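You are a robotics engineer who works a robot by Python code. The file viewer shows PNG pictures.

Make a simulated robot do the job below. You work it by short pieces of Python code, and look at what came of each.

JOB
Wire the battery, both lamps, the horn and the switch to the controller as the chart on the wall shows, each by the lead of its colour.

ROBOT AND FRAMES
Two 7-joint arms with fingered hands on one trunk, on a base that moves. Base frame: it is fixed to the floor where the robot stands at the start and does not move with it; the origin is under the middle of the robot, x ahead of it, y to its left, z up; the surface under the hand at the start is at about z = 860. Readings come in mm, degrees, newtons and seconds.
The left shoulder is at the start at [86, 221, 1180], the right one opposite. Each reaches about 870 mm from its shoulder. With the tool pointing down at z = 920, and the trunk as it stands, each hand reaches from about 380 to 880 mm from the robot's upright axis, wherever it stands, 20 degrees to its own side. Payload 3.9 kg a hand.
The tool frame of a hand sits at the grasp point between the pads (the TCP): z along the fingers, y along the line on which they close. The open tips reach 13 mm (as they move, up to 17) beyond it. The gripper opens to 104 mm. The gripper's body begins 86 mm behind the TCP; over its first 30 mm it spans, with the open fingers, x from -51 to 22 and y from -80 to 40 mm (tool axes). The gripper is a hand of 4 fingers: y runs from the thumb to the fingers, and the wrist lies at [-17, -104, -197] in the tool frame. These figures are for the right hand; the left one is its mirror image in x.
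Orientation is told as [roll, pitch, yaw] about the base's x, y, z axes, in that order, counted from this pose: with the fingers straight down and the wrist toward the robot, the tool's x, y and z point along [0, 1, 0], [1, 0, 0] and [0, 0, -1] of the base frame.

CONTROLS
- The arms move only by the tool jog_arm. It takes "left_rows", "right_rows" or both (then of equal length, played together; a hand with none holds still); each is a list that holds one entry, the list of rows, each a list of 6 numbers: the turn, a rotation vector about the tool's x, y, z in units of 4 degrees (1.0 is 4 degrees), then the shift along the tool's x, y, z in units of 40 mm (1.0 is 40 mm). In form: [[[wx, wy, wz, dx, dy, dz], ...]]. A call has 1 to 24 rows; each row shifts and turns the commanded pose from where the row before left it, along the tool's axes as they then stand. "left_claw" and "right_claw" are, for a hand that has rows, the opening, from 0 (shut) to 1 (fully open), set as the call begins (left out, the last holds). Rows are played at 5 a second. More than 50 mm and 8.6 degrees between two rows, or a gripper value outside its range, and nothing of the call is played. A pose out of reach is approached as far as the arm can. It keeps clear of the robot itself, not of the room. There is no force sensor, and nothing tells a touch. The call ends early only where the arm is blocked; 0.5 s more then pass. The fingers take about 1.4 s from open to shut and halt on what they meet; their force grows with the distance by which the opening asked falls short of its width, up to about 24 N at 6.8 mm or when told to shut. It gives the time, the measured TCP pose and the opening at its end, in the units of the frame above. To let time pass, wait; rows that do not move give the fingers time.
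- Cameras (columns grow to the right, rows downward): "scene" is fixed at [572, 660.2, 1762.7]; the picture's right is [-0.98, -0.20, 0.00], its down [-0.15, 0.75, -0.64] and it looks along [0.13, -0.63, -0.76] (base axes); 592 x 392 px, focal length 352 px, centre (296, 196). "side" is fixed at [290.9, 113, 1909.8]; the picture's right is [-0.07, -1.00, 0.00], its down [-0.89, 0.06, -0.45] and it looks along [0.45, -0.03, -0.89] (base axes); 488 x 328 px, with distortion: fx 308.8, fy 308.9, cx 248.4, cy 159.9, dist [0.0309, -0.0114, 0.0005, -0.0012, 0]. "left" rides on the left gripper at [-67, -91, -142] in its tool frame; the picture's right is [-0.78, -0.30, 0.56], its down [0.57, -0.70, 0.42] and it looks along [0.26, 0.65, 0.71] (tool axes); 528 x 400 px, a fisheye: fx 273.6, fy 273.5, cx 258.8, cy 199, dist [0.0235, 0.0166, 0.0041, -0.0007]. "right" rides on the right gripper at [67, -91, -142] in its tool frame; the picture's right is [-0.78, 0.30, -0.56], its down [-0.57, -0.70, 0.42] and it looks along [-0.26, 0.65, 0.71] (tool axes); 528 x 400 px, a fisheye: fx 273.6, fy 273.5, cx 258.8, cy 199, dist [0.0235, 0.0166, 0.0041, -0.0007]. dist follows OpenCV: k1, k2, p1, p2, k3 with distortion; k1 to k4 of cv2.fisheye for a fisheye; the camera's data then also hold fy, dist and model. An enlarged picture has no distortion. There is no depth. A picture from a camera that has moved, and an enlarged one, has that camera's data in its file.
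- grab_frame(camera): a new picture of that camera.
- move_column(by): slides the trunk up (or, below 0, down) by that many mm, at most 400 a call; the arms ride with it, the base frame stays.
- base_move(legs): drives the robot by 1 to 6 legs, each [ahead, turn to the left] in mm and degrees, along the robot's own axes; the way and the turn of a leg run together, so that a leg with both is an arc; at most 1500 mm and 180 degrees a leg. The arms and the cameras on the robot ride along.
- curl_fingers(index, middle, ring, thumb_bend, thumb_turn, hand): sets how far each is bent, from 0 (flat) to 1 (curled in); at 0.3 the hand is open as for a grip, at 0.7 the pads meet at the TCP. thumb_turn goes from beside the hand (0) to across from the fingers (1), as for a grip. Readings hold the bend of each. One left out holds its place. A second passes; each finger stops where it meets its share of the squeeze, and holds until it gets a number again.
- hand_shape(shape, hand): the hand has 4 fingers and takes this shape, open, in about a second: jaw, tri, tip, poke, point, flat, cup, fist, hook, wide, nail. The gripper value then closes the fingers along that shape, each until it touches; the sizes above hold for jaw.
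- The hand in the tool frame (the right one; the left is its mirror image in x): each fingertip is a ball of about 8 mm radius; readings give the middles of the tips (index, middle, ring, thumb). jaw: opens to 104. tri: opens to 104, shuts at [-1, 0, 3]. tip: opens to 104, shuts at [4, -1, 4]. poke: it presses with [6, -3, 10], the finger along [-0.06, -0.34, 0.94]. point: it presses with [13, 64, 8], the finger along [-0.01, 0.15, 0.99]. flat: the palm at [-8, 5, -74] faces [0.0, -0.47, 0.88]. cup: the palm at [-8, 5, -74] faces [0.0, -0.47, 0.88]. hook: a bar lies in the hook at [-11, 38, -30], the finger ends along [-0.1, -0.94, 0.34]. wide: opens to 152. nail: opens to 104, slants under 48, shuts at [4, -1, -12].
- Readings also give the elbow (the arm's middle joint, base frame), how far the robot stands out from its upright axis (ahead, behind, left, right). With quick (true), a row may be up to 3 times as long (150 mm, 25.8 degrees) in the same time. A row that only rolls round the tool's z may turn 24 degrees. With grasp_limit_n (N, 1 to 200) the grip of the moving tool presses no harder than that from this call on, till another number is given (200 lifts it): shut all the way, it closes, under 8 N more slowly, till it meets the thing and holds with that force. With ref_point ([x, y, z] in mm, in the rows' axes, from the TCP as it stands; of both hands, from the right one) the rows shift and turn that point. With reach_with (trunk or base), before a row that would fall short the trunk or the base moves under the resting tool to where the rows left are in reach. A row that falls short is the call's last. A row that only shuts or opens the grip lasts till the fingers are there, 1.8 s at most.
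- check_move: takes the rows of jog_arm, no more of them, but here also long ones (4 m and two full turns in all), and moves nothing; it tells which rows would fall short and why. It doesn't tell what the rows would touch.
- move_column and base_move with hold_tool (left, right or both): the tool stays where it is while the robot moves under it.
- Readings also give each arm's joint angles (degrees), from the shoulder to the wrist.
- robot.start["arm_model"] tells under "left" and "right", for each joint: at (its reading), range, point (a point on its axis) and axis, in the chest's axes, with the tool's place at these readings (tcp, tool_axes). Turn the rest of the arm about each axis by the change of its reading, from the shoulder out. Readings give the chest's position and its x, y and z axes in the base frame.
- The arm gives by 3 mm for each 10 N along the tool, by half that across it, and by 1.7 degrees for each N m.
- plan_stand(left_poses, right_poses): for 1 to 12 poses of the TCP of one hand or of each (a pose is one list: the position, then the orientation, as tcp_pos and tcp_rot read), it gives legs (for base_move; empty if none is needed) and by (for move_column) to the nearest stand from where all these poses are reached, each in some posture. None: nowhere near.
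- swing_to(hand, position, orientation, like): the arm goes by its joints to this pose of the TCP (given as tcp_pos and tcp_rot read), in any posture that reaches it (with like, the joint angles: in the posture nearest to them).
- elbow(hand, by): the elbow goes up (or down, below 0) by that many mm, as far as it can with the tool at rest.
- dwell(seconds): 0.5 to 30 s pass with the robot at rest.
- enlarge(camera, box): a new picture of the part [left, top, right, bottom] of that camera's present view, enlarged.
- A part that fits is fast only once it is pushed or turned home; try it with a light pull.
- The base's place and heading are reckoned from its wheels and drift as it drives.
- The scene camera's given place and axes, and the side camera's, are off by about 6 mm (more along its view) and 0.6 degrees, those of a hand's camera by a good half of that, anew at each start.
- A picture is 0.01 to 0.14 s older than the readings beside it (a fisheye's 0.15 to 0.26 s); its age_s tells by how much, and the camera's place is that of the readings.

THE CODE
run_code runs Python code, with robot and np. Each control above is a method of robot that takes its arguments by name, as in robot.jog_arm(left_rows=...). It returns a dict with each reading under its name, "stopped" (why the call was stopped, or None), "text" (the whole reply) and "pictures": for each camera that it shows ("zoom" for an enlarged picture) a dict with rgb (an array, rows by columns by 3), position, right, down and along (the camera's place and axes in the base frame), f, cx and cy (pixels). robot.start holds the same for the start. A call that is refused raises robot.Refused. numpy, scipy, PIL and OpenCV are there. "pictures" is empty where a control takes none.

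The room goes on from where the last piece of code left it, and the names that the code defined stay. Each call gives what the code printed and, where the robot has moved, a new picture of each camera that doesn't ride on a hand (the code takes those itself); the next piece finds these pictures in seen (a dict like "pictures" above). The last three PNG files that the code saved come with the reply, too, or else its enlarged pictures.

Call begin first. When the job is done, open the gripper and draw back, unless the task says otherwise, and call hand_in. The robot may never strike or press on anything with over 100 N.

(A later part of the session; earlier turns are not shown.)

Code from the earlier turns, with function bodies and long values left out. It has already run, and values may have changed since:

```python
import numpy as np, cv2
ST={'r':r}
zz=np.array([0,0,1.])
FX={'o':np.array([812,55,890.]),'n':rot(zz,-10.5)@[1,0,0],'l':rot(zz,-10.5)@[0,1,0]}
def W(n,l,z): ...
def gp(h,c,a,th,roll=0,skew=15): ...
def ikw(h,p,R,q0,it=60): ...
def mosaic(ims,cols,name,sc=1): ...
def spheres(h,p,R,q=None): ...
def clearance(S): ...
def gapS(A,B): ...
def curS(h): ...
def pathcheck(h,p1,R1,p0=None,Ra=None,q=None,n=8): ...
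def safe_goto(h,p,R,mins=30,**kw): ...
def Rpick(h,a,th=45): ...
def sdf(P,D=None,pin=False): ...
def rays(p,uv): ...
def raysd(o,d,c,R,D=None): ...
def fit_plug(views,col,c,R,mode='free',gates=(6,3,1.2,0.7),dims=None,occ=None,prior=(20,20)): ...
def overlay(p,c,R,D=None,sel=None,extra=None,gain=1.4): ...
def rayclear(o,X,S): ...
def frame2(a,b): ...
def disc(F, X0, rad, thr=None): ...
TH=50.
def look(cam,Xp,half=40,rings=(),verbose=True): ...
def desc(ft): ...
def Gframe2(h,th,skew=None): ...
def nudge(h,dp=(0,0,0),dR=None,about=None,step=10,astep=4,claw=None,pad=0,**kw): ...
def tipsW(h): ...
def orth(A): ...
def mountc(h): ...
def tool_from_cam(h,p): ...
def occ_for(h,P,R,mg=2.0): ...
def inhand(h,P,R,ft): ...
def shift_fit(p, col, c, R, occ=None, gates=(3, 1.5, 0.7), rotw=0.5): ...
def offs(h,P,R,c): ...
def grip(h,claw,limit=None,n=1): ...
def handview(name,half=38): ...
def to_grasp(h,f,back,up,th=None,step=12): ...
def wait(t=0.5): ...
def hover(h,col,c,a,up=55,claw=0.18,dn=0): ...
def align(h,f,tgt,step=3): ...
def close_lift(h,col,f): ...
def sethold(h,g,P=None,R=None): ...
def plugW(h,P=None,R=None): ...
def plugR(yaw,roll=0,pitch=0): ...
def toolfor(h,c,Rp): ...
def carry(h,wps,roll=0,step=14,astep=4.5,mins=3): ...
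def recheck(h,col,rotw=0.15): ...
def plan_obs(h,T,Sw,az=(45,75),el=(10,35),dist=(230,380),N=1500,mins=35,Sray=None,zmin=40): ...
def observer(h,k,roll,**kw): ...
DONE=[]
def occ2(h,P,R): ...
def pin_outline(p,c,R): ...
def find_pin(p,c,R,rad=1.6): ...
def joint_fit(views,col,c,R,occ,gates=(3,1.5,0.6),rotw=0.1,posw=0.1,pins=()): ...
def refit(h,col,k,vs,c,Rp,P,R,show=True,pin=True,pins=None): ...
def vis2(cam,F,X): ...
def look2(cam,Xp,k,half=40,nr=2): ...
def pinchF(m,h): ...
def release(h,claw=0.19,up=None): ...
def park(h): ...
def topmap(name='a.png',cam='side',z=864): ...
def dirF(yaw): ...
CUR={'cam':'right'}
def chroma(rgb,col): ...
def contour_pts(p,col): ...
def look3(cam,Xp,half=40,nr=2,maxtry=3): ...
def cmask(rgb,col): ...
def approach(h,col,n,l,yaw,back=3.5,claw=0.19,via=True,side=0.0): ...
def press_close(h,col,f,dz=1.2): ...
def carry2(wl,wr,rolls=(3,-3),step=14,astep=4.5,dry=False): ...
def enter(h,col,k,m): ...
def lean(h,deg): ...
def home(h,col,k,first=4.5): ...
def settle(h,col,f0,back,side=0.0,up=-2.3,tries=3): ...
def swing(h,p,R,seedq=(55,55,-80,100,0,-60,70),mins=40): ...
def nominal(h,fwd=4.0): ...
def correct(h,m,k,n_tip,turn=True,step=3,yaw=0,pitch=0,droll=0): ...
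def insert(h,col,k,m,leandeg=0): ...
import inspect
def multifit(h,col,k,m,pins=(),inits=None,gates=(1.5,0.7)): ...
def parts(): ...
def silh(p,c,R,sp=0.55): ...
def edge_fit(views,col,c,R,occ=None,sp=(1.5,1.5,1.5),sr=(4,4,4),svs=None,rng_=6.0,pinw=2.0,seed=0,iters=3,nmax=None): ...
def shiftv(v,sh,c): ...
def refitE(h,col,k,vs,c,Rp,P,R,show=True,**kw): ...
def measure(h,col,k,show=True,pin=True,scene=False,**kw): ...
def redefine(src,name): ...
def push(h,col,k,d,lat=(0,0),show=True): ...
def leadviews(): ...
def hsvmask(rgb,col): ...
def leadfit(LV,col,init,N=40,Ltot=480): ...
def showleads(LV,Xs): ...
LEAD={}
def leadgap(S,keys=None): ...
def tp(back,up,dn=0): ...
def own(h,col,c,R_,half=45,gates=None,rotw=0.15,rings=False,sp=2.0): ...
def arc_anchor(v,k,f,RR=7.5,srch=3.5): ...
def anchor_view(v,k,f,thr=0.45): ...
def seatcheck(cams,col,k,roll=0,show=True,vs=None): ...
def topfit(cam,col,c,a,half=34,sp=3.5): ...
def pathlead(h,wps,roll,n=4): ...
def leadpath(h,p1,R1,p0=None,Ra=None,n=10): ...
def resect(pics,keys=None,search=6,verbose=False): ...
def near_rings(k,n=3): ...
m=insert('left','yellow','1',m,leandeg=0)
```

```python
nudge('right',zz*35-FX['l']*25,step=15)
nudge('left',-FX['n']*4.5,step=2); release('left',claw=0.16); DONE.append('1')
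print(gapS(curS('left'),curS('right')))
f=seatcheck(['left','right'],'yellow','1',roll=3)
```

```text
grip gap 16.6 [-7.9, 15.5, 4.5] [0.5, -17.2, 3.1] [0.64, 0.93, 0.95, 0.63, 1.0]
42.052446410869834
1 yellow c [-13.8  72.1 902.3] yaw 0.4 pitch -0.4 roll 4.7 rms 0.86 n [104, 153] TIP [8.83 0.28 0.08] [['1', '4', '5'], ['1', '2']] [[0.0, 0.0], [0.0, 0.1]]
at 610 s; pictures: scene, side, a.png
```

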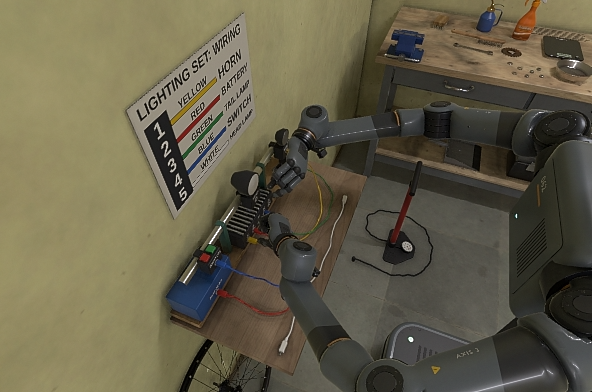

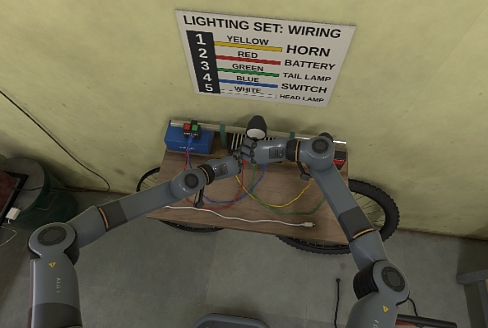

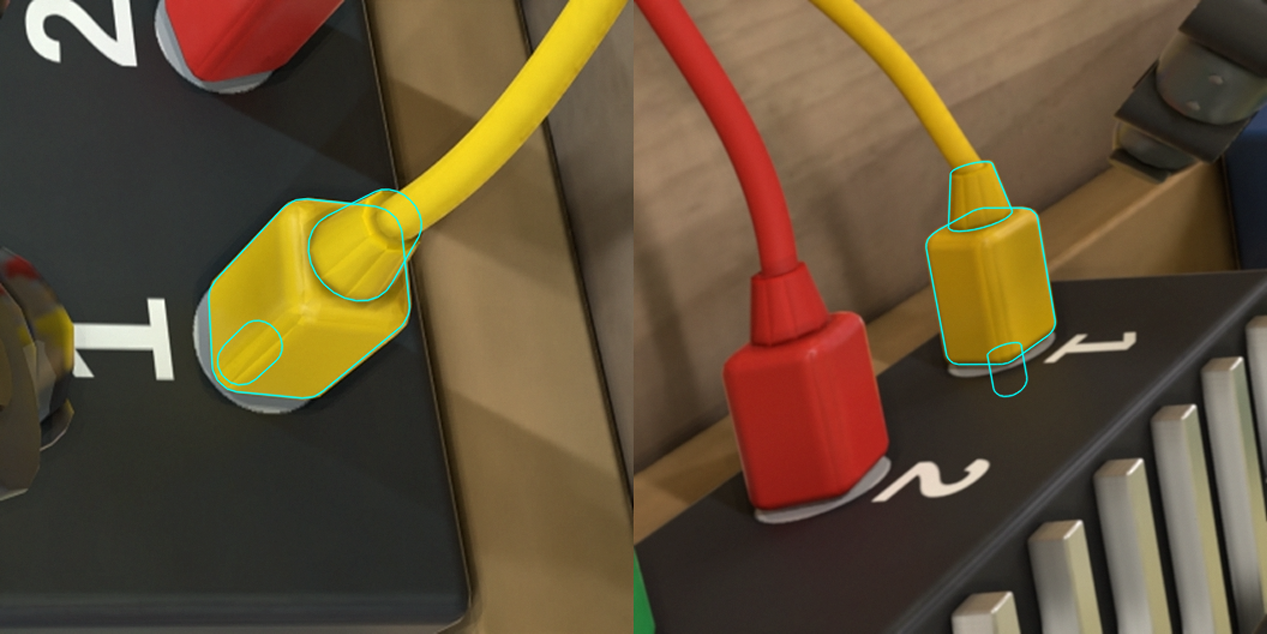

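```python
pz=gp('right',W(-150,-330,1090),dirF(-10),TH); print(pathcheck('right',*pz),leadpath('right',*pz))
safe_goto('right',*pz,mins=20)
pz=gp('left',W(-120,80,1060),dirF(10),TH); print(pathcheck('left',*pz),leadpath('left',*pz))
safe_goto('left',*pz,mins=20)
pz=gp('left',W(-170,380,1080),dirF(35),TH); print(pathcheck('left',*pz),leadpath('left',*pz))
safe_goto('left',*pz,mins=20)
wait(); topmap()
```

```text
({'table': 210, 'dev': 54, 'wall': 142, 'arm': 63, 'err': 0, 'marg': 38}, array([ -6.16,  92.4 , -13.06, 106.29, -18.57,  15.4 ,  47.45])) {'red': 191, 'green': 183, 'blue': 181, 'yel': 99}
right err [-0.6 -2.6  1.2] 0.21 q [ -7.  92. -12. 106. -19.  15.  48.] elbow [  76. -295. 1266.]
({'table': 93, 'dev': 46, 'wall': 134, 'arm': 308, 'err': 0, 'marg': 30}, array([ 78.91,  66.93, -99.7 , 114.41, -12.43, -29.64,  57.48])) {'red': 52, 'green': 70, 'blue': 75, 'yel': 51}
left err [-0.7  1.9  0.1] 0.37 q [  86.   67. -108.  114.  -19.  -29.   68.] elbow [ 451.  582. 1323.]
({'table': 193, 'dev': 111, 'wall': 199, 'arm': 344, 'err': 0, 'marg': 20}, array([ 62.46, 108.06, -92.31, 121.9 , -29.34, -20.5 ,  76.62])) {'red': 172, 'green': 188, 'blue': 93, 'yel': 165}
left err [-0.2 -1.3  1. ] 0.39 q [  79.  108. -109.  122.  -31.  -20.   78.] elbow [ 278.  698. 1349.]
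at 619 s; pictures: scene, side, a.png
```

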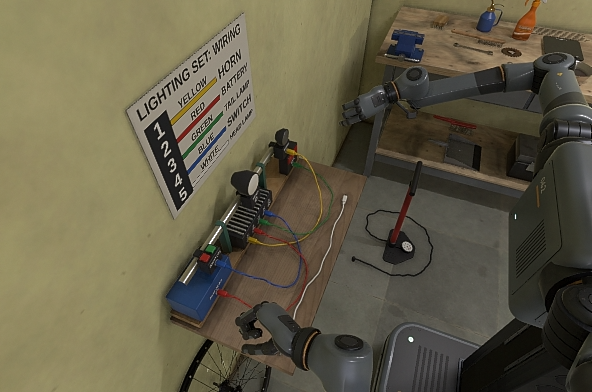

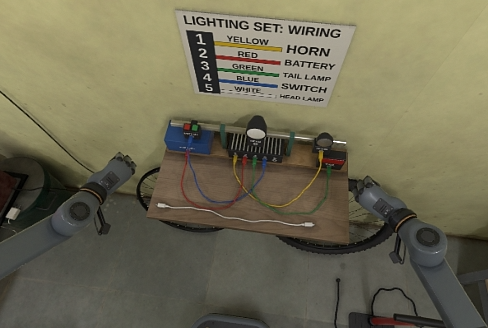

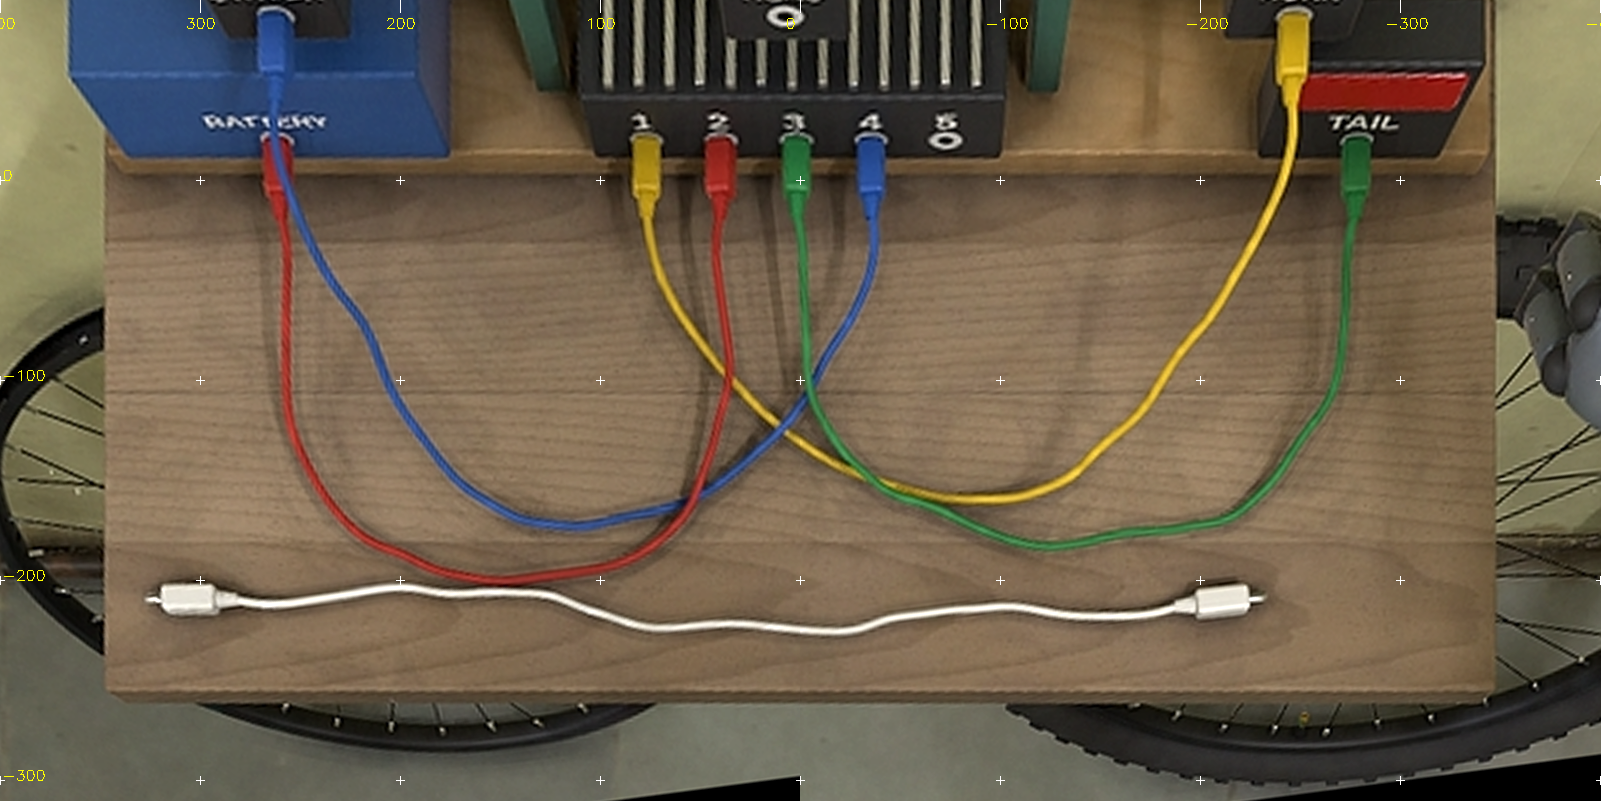

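```python
LV=leadviews(); del LEAD['yel']
LEAD['yellow']=leadfit(LV,'yellow',[(-37,-220,1005),(-70,-212,985),(-110,-190,950),(-145,-160,910),(-165,-110,880),(-160,-50,866),(-130,5,870),(-85,55,888),(-37,72,902)])
for k in ('red','green','blue'): LEAD[k]=leadfit(LV,k,LEAD[k])
print(LEAD['yellow'][::3].round().tolist())
nominal('left'); nominal('right')
for nm,h,pz,sd in (('pickL','left',gp('left',W(-210,302,868),dirF(90),TH),(45,40,-70,90,0,-90,60)),('pickR','right',gp('right',W(-211,-208,868),dirF(-90),TH),(45,40,-70,90,0,-90,60)),
   ('ins5','right',toolfor('right',W(-13.4,-72,902),plugR(0,-4)),(45,40,-70,70,-25,0,45)),('pre5','right',toolfor('right',W(-55,-72,902),plugR(0,-4)),(45,40,-70,70,-25,0,45)),
   ('obsL','left',toolfor('left',W(-85,130,990),plugR(0,4)),(45,40,-70,70,-25,0,45)),('head','left',toolfor('left',W(-13.4,0,1005),plugR(0,4)),(45,40,-70,70,-25,0,45))):
    q,e,mg,_=ikw(h,*pz,sd,it=40); S=spheres(h,*pz,q); print(nm,q.round(),round(e,1),round(mg),leadgap(S),{k:round(float(v)) for k,v in clearance(S).items()})
showleads(LV,LEAD.values())
```

```text
yellow len 467.0
red len 474.0
green len 470.0
blue len 469.0
[[-37.0, -220.0, 1005.0], [-70.0, -213.0, 995.0], [-96.0, -199.0, 976.0], [-117.0, -182.0, 952.0], [-136.0, -165.0, 927.0], [-150.0, -144.0, 901.0], [-160.0, -116.0, 881.0], [-161.0, -82.0, 871.0], [-155.0, -47.0, 869.0], [-139.0, -14.0, 865.0], [-119.0, 15.0, 870.0], [-97.0, 40.0, 884.0], [-70.0, 62.0, 894.0], [-37.0, 72.0, 902.0]]
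pickL [ 25.  41. -63.  97. -22. -97.  59.] 0.0 18 {'red': 18, 'green': 192, 'blue': 56, 'yellow': 186} {'table': -1, 'dev': 162, 'wall': 250}
pickR [  21.   30.  -58.   93.  -31. -100.   54.] 0.0 15 {'red': 132, 'green': 5, 'blue': 140, 'yellow': 20} {'table': -1, 'dev': 163, 'wall': 251}
ins5 [ 42.  42. -63.  70. -29.   1.  40.] 0.0 65 {'red': 63, 'green': 31, 'blue': 8, 'yellow': 21} {'table': 35, 'dev': 4, 'wall': 92}
pre5 [ 38.  48. -64.  81. -31.  -4.  42.] 0.0 63 {'red': 66, 'green': 30, 'blue': 5, 'yellow': 35} {'table': 35, 'dev': 46, 'wall': 134}
obsL [ 53.  65. -77. 100. -24. -10.  50.] 0.0 44 {'red': 110, 'green': 137, 'blue': 42, 'yellow': 98} {'table': 123, 'dev': 76, 'wall': 164}
head [ 72.  41. -91.  79. -13. -15.  52.] 0.0 56 {'red': 96, 'green': 97, 'blue': 98, 'yellow': 105} {'table': 138, 'dev': 4, 'wall': 92}
at 619 s; pictures: none, as the robot has not moved
```

```python
h='left'
pz=gp(h,W(-200,320,1030),dirF(55),TH); print(pathcheck(h,*pz),leadpath(h,*pz))
swing(h,*pz,seedq=(40,70,-70,120,-10,-60,60),mins=60)
pz=gp(h,W(-210,306,921),dirF(90),TH); print(pathcheck(h,*pz),leadpath(h,*pz))
fL0=hover(h,'white',W(-210,306,866),dirF(90),claw=0.19)
CUR['cam']='left'; z=fL0['z']
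mosaic([z['full']['rgb'],fL0['im'],np.repeat(((cmask(z['rgb'],'white')>0)*255).astype('uint8')[...,None],3,2)],3,'a.png',1.1)
```

```text
({'table': 161, 'dev': 150, 'wall': 238, 'arm': 484, 'err': 0, 'marg': 11}, array([ 59.32,  90.18, -93.85, 133.42,  -9.95, -65.89,  64.44])) {'red': 146, 'green': 324, 'blue': 129, 'yellow': 281}
swing left [ 32.  86. -64. 133. -10. -66.  54.] 0.0 clear 136
[ 29.  84. -61. 132. -10. -66.  52.]
({'table': 52, 'dev': 162, 'wall': 250, 'arm': 395, 'err': 0, 'marg': 14}, array([  22.93,   41.96,  -56.6 ,  104.01,  -23.28, -100.19,   51.59])) {'red': 58, 'green': 205, 'blue': 70, 'yellow': 200}
left err [ 0.6  0.1 -0.7] 0.26 q [  32.   49.  -68.  106.  -13. -103.   61.] elbow [ 381.  584. 1102.]
left c [-209.2  304.4  866. ] yaw 90.9 pitch -0.1 roll 0.1 rms 0.41 n [112] []
at 623 s; pictures: scene, side, a.png
```

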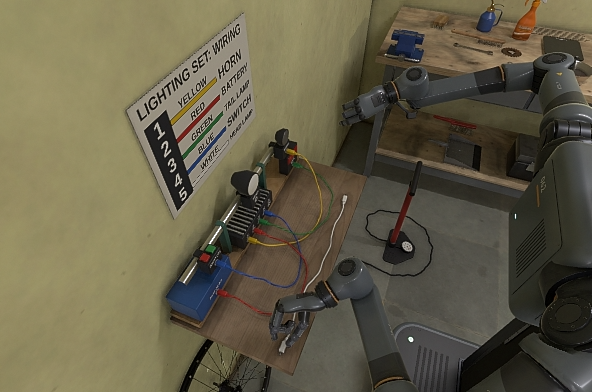

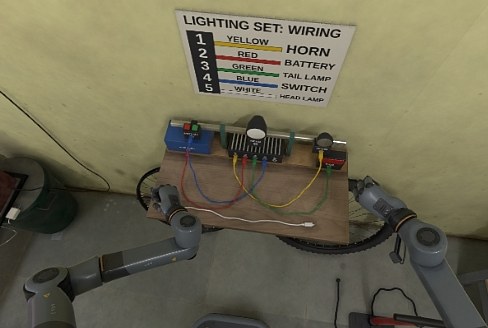

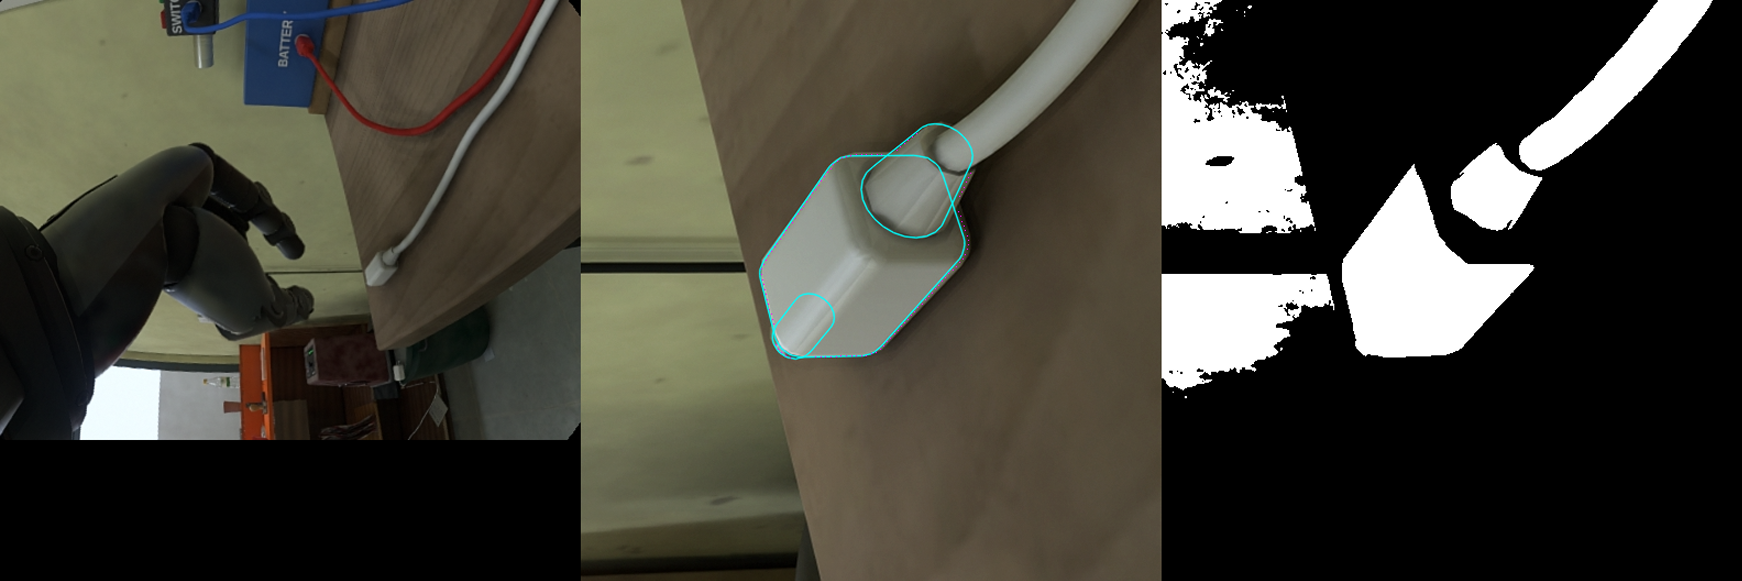

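```python
WTH=50
fL0=topfit(h,'white',fL0['c'],dirF(91),40)
to_grasp(h,fL0,4.5,7.5,step=9); wait()
fL=own(h,'white',fL0['c'],fL0['R'],rotw=0.5,rings=True); mosaic([fL0['im'],fL['im']],2,'a.png',1.3)
```

```text
left c [-209.3  304.2  866. ] yaw 91.0 pitch 0.1 roll 0.1 rms 0.43 n [113] []
c [-209.6  304.6  867.1] yaw 90.6 pitch -0.2 roll 0.7 rms 0.50 n [81] in hand (fwd,left,up) [ 4.7 -1.1 -6.2] yaw -0.6 pitch -0.1 roll 0.8 []
at 625 s; pictures: scene, side, a.png
```

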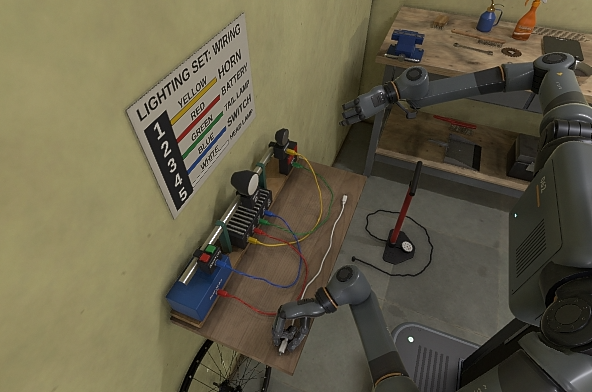

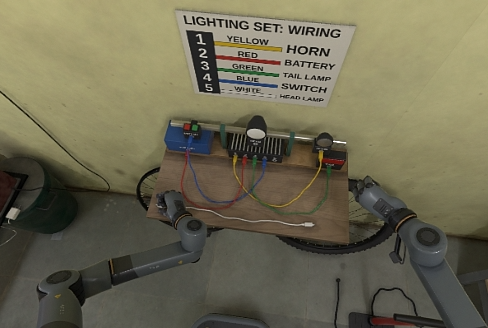

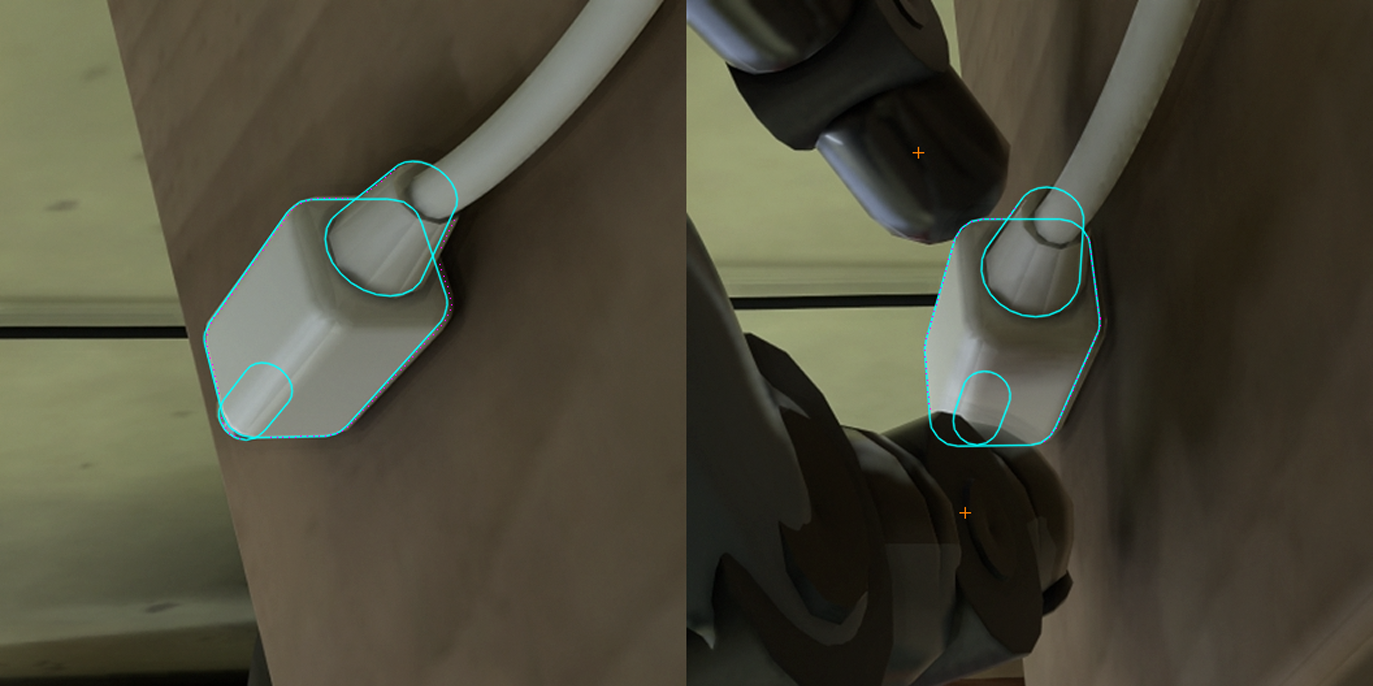

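```python
fL=settle('left','white',fL,4.5); r=ST['r']; print(r['left_fingertips'][0],r['left_fingertips'][3],r['left_finger_gap'])
h='right'
pz=gp(h,W(-200,-240,1040),dirF(-55),TH); print(pathcheck(h,*pz),leadpath(h,*pz))
swing(h,*pz,seedq=(40,70,-70,120,-10,-60,60),mins=60)
pz=gp(h,W(-211,-212,921),dirF(-90),TH); print(pathcheck(h,*pz),leadpath(h,*pz))
mosaic([fL['im']],1,'a.png',1.2)
```

```text
c [-209.5  304.5  867.1] yaw 90.1 pitch -0.1 roll 1.1 rms 0.52 n [79] in hand (fwd,left,up) [ 4.7 -1.2 -6.2] yaw -1.1 pitch -0.1 roll 1.2 []
c [-208.9  304.2  866.5] yaw 89.7 pitch 0.0 roll 1.2 rms 0.52 n [75] in hand (fwd,left,up) [ 4.5 -0.1 -2.9] yaw -1.4 pitch 0.0 roll 1.3 []
[-8.1, 17.1, 3.4] [1.1, -17.8, 3.3] 17.3
({'table': 171, 'dev': 140, 'wall': 228, 'arm': 219, 'err': 0, 'marg': 10}, array([ 19.55,  70.31, -48.2 , 133.12, -11.31, -74.44,  39.04])) {'red': 290, 'green': 163, 'blue': 253, 'yellow': 101}
swing right [ 33.  79. -63. 134.  -9. -74.  49.] 0.0 clear 111
[ 30.  78. -60. 134.  -9. -74.  48.]
({'table': 52, 'dev': 163, 'wall': 251, 'arm': 83, 'err': 0, 'marg': 13}, array([  18.52,   27.74,  -50.02,   99.08,  -35.27, -101.13,   43.48])) {'red': 152, 'green': 51, 'blue': 159, 'yellow': 37}
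at 629 s; pictures: scene, side, a.png
```

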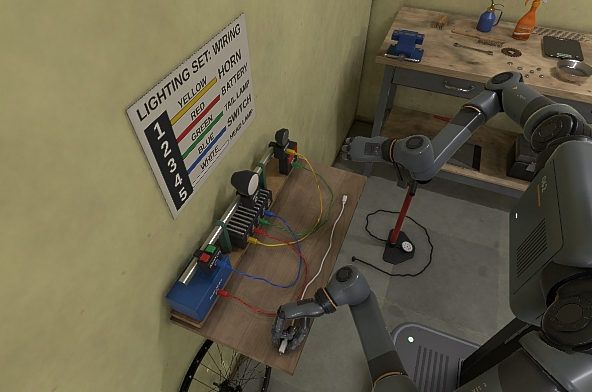

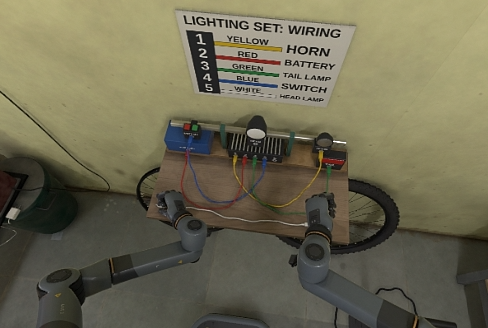

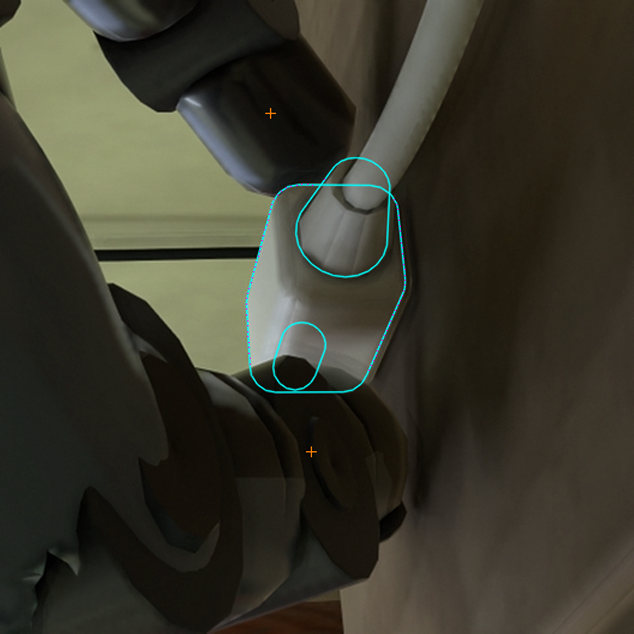

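```python
gL=close_lift('left','white',fL); sethold('left',gL)
fR0=hover('right','white',W(-211,-212,866),dirF(-90),claw=0.19)
mosaic([gL['im'],fR0['z']['full']['rgb'],fR0['im']],3,'a.png',1.1)
```

```text
grip gap 5.7 [-6.8, 10.7, 5.0] [0.9, -14.8, 3.6] [0.68, 0.97, 0.99, 0.67, 1.0]
c [-209.6  304.6  875.6] yaw 88.9 pitch 0.8 roll -0.3 rms 0.38 n [66] in hand (fwd,left,up) [ 5.1  0.5 -3.1] yaw -2.3 pitch 0.9 roll -0.2 
grip gap 5.2 [-7.4, 9.8, 5.4] [0.9, -14.8, 3.6] [0.68, 0.98, 1.0, 0.67, 1.0]
grip gap 5.5 [-7.8, 9.1, 3.9] [1.3, -14.0, 3.0] [0.69, 1.0, 1.0, 0.67, 1.0]
c [-209.9  304.7  875.8] yaw 88.6 pitch 1.2 roll -0.1 rms 0.44 n [60] in hand (fwd,left,up) [ 5.4  1.  -2.7] yaw -2.6 pitch 1.2 roll -0.1 
right err [ 1.5  0.2 -0.5] 0.37 q [  34.   41.  -68.  104.  -15. -109.   60.] elbow [ 256. -186. 1077.]
right c [-211.4 -208.3  866. ] yaw -84.4 pitch 0.6 roll -0.1 rms 0.65 n [101] []
at 637 s; pictures: scene, side, a.png
```

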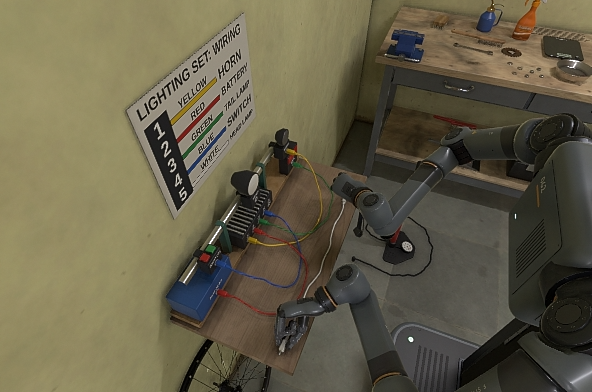

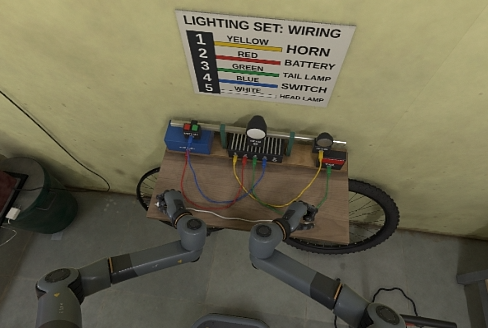

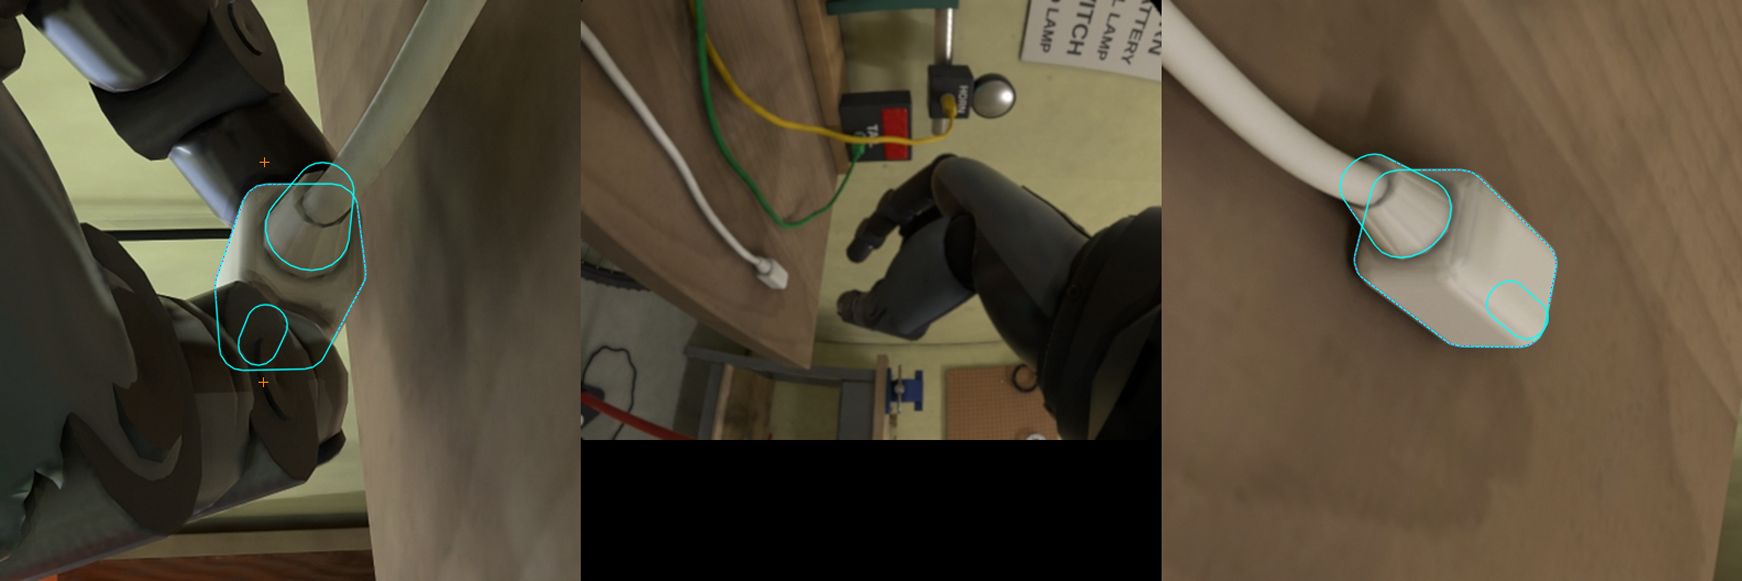

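```python
h='right'
fs=dict(fR0); v=(fR0['c']-fR0['z']['position']); v/=np.linalg.norm(v)
to_grasp(h,fR0,2.0,7.5,step=9); wait()
fR=own(h,'white',fR0['c']+fR0['R'][:,0]*2.5,fR0['R'],rotw=0.5,rings=True)
zs=look3('side',fR0['c'],40); fS=edge_fit([zs],'white',fR['c']*[1,1,0]+[0,0,866],fR0['R'],None,sp=(2,3,0.05),sr=(0.3,0.3,3),svs=[0.02]); print(desc(fS),zs['rings'])
mosaic([fR['im'],overlay(zs,fS['c'],fS['R'])],2,'a.png',1.3)
```

```text
c [-210.8 -210.6  866.3] yaw -83.9 pitch -0.3 roll -0.9 rms 0.58 n [92] in hand (fwd,left,up) [ 4.3  1.4 -8.3] yaw 0.4 pitch -0.3 roll -1.0 []
c [-212.1 -209.8  866. ] yaw -83.1 pitch 0.6 roll -0.1 rms 0.91 n [178] ['2', '3', '4', '5', 'head', 'horn', 'tail']
at 639 s; pictures: scene, side, a.png
```

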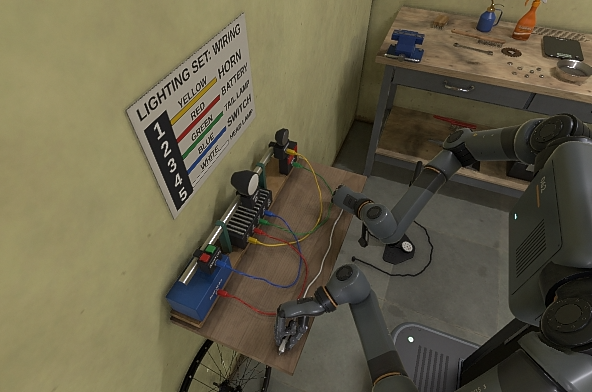

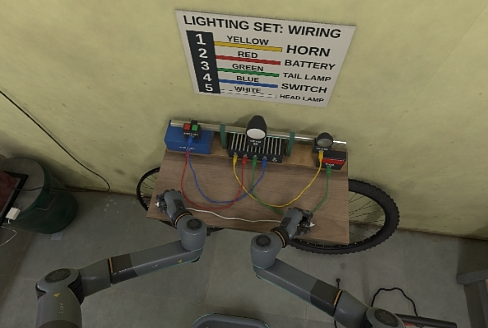

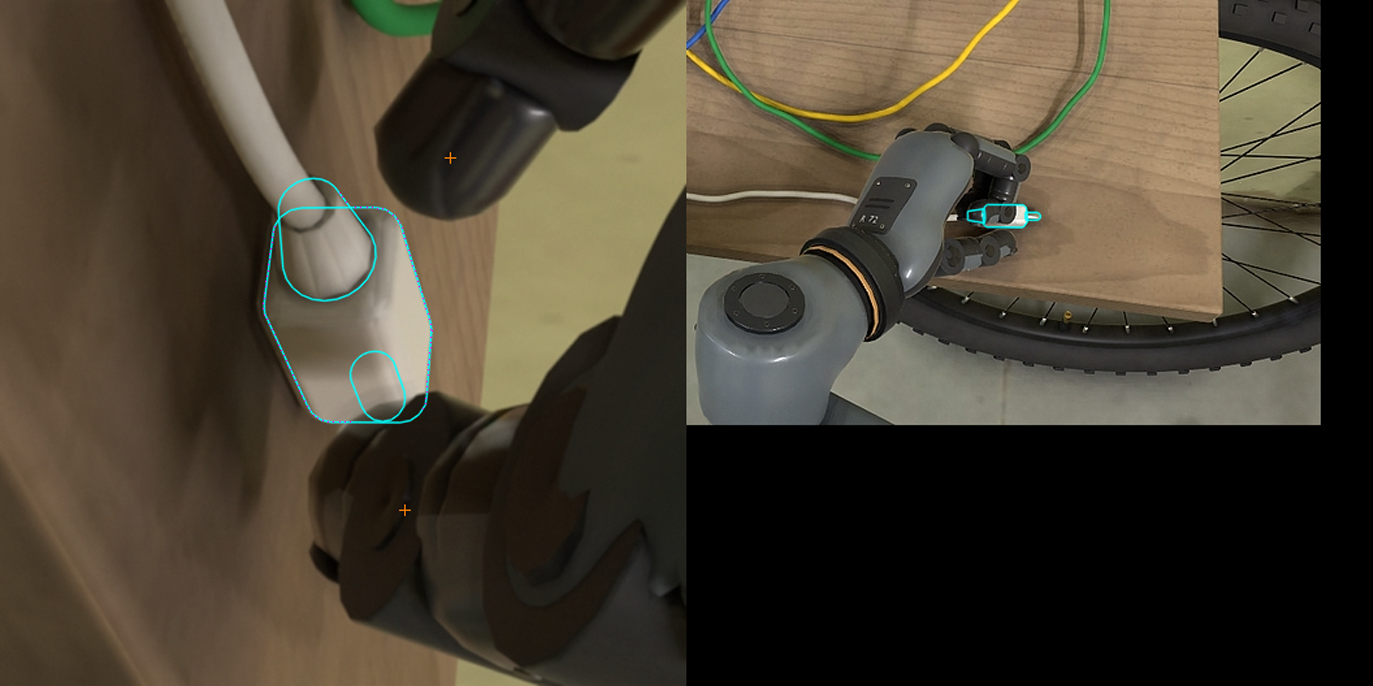

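```python
fR=settle(h,'white',fR,4.5); r=ST['r']; print(r[h+'_fingertips'][0],r[h+'_fingertips'][3],r[h+'_finger_gap'])
o=offs(h,fR['P'],fR['Rt'],fR['c']); im0=fR['im']
if abs(o[1])<1.6 and o[2]>-3.4:
    gR=close_lift(h,'white',fR); sethold(h,gR); mosaic([im0,gR['im']],2,'a.png',1.3)
else: mosaic([im0],1,'a.png',1.3)
```

```text
c [-210.8 -210.7  866.3] yaw -83.9 pitch -0.4 roll -1.0 rms 0.60 n [91] in hand (fwd,left,up) [ 4.3  1.3 -8.3] yaw 0.5 pitch -0.3 roll -1.0 []
c [-210.3 -210.4  866.1] yaw -83.3 pitch -0.2 roll -2.1 rms 0.55 n [80] in hand (fwd,left,up) [ 3.8  0.2 -3.1] yaw 0.9 pitch -0.3 roll -2.0 []
[7.9, 16.2, 4.2] [-1.6, -17.4, 3.3] 17.3
grip gap 8.2 [8.3, 10.8, 3.8] [0.2, -13.4, 3.0] [0.68, 0.97, 0.98, 0.67, 1.0]
c [-210.  -210.1  874.1] yaw -82.4 pitch 0.4 roll -1.9 rms 0.46 n [61] in hand (fwd,left,up) [ 3.8  0.1 -2.5] yaw 1.8 pitch 0.3 roll -1.8 
grip gap 8.5 [7.1, 10.2, 3.9] [-1.6, -14.0, 3.0] [0.68, 0.98, 1.0, 0.66, 1.0]
grip gap 6.9 [8.0, 9.0, 4.1] [-2.4, -12.8, 3.0] [0.68, 1.0, 1.0, 0.66, 1.0]
c [-210.4 -210.2  873.9] yaw -82.2 pitch 1.0 roll -0.3 rms 0.49 n [65] in hand (fwd,left,up) [ 3.8 -0.3 -2.5] yaw 2.1 pitch 0.9 roll -0.2
at 646 s; pictures: scene, side, a.png
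```

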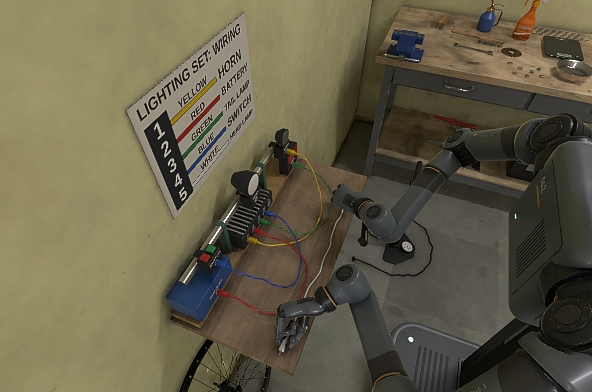

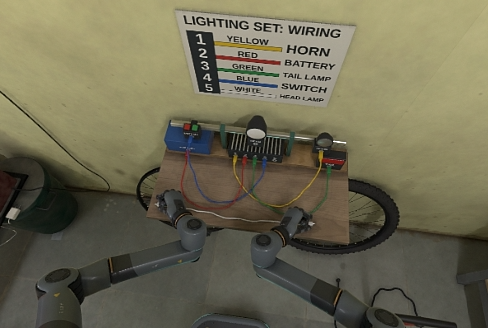

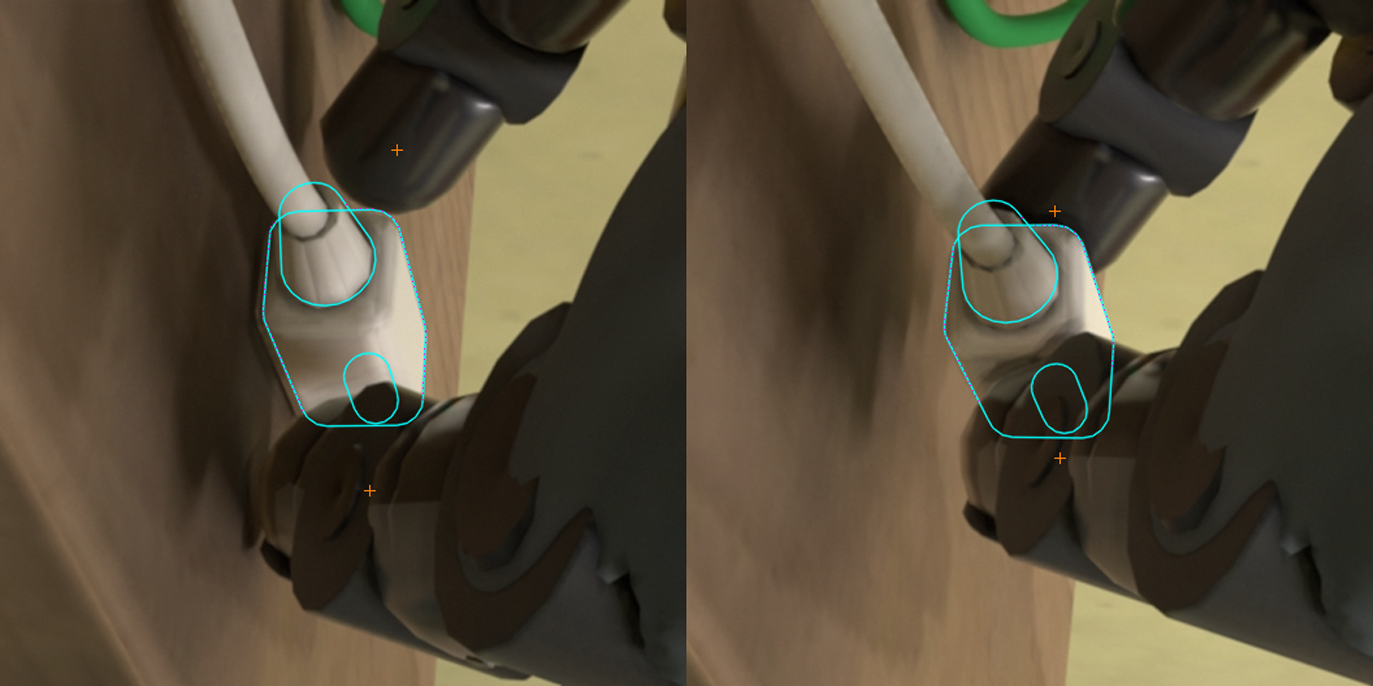

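```python
wl=[(-218,295,920,85),(-215,260,1000,60),(-165,205,1040,30),(-100,140,1010,3),(-90,130,990,0)]
wr=[(-220,-200,920,-80),(-215,-165,990,-55),(-150,-105,990,-25),(-75,-76,950,0),(-56,-72,903,0)]
pathlead('left',wl,3); pathlead('right',wr,-3)
carry2(wl,wr,rolls=(2,-2),dry=True)
```

```text
(-218, 295, 920, 85) {'red': 30, 'green': 192, 'blue': 56, 'yellow': 188, 'table': 19, 'dev': 163, 'wall': 251, 'arm': 85, 'marg': 14, '-err': 0} [  24.   42.  -57.  107.  -20. -101.   49.]
(-215, 260, 1000, 60) {'red': 61, 'green': 231, 'blue': 75, 'yellow': 207, 'table': 74, 'dev': 172, 'wall': 260, 'arm': 100, 'marg': 17, '-err': 0} [ 16.  48. -47. 126. -21. -86.  28.]
(-165, 205, 1040, 30) {'red': 112, 'green': 235, 'blue': 84, 'yellow': 199, 'table': 144, 'dev': 146, 'wall': 234, 'arm': 136, 'marg': 15, '-err': 0} [ 18.  55. -41. 129.  -2. -58.  10.]
(-100, 140, 1010, 3) {'red': 132, 'green': 159, 'blue': 54, 'yellow': 123, 'table': 144, 'dev': 92, 'wall': 180, 'arm': 175, 'marg': 18, '-err': 0} [ 34.  59. -52. 113.  22. -28.  -9.]
(-90, 130, 990, 0) {'red': 111, 'green': 137, 'blue': 45, 'yellow': 99, 'table': 124, 'dev': 83, 'wall': 171, 'arm': 172, 'marg': 32, '-err': 0} [ 36.  57. -55. 109.  24. -23. -13.]
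(-220, -200, 920, -80) {'red': 157, 'green': 22, 'blue': 149, 'yellow': 30, 'table': 21, 'dev': 167, 'wall': 255, 'arm': 85, 'marg': 14, '-err': 0} [  21.   36.  -57.  107.  -27. -101.   44.]
(-215, -165, 990, -55) {'red': 192, 'green': 70, 'blue': 167, 'yellow': 49, 'table': 72, 'dev': 177, 'wall': 265, 'arm': 101, 'marg': 19, '-err': 0} [ 13.  39. -48. 124. -28. -83.  22.]
(-150, -105, 990, -25) {'red': 148, 'green': 116, 'blue': 121, 'yellow': 72, 'table': 124, 'dev': 132, 'wall': 220, 'arm': 138, 'marg': 20, '-err': 0} [ 19.  46. -46. 120.  -9. -52.   9.]
(-75, -76, 950, 0) {'red': 93, 'green': 65, 'blue': 50, 'yellow': 55, 'table': 84, 'dev': 67, 'wall': 155, 'arm': 163, 'marg': 28, '-err': 0} [ 36.  53. -59. 101.  17. -18.  -8.]
(-56, -72, 903, 0) {'red': 65, 'green': 30, 'blue': 6, 'yellow': 38, 'table': 37, 'dev': 48, 'wall': 136, 'arm': 188, 'marg': 46, '-err': 0} [ 35.  46. -59.  90.  15. -12. -11.]
{'table': 23, 'dev': 164, 'arm': 80, 'err': 0, 'marg': 13}
{'table': 77, 'dev': 173, 'arm': 95, 'err': 0, 'marg': 17}
{'table': 124, 'dev': 132, 'arm': 164, 'err': 0, 'marg': 15}
{'table': 84, 'dev': 67, 'arm': 122, 'err': 0, 'marg': 20}
{'table': 37, 'dev': 48, 'arm': 117, 'err': 0, 'marg': 33}
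at 646 s; pictures: none, as the robot has not moved
```

```python
carry2(wl[:3],wr[:3],rolls=(2,-2),step=10,astep=4); wait()
```

```text
{'table': 23, 'dev': 164, 'arm': 80, 'err': 0, 'marg': 13}
{'table': 77, 'dev': 173, 'arm': 95, 'err': 0, 'marg': 17}
{'table': 124, 'dev': 132, 'arm': 164, 'err': 0, 'marg': 15}
left [-163.8  204.4 1039.2] [ 39.  74. -64. 130.  -3. -55.  35.] 6.0
right [-150.6 -104.1  989.4] [ 41.  64. -71. 121. -12. -52.  38.] 7.4
at 652 s; pictures: scene, side
```

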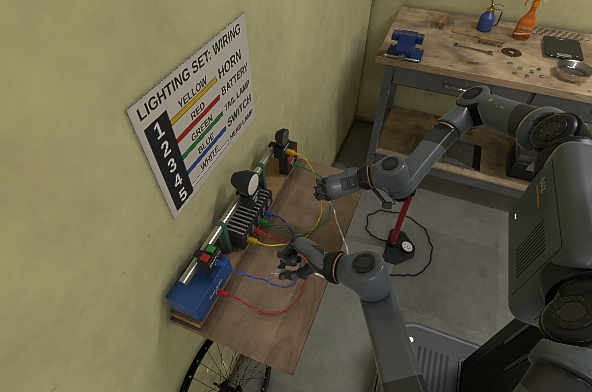

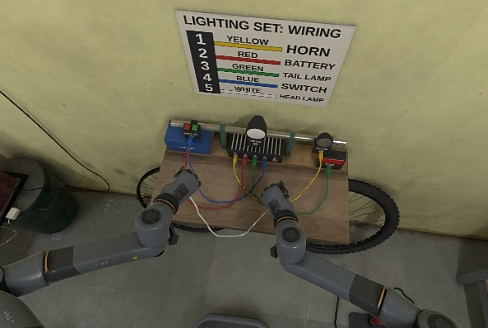

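```python
carry2(wl[3:],wr[3:],rolls=(2,-2),step=10,astep=4); wait()
m=measure('right','white','5')
```

```text
{'table': 84, 'dev': 67, 'arm': 122, 'err': 0, 'marg': 20}
{'table': 37, 'dev': 48, 'arm': 117, 'err': 0, 'marg': 35}
left [-89.7 130.4 990.4] [ 48.  64. -71. 106.   4. -14.  18.] 6.0
right [-56.9 -72.4 903.7] [ 41.  49. -67.  84. -15.  -5.  27.] 6.2
c [-56.8 -71.5 902.4] yaw 1.7 pitch 1.5 roll -4.1 rms 0.69 n [63, 66] 
    in hand (fwd,left,up) [ 4.2  0.7 -2.5] yaw 3.6 pitch 2.4 roll -2.6 
    TIP-socket (n,l,z) [-34.18   1.15   0.96] rings [['2', '4'], ['3', '4', '5']] shifts [[-0.2, -0.1], [-0.2, 0.0]]
at 656 s; pictures: scene, side, a.png
```

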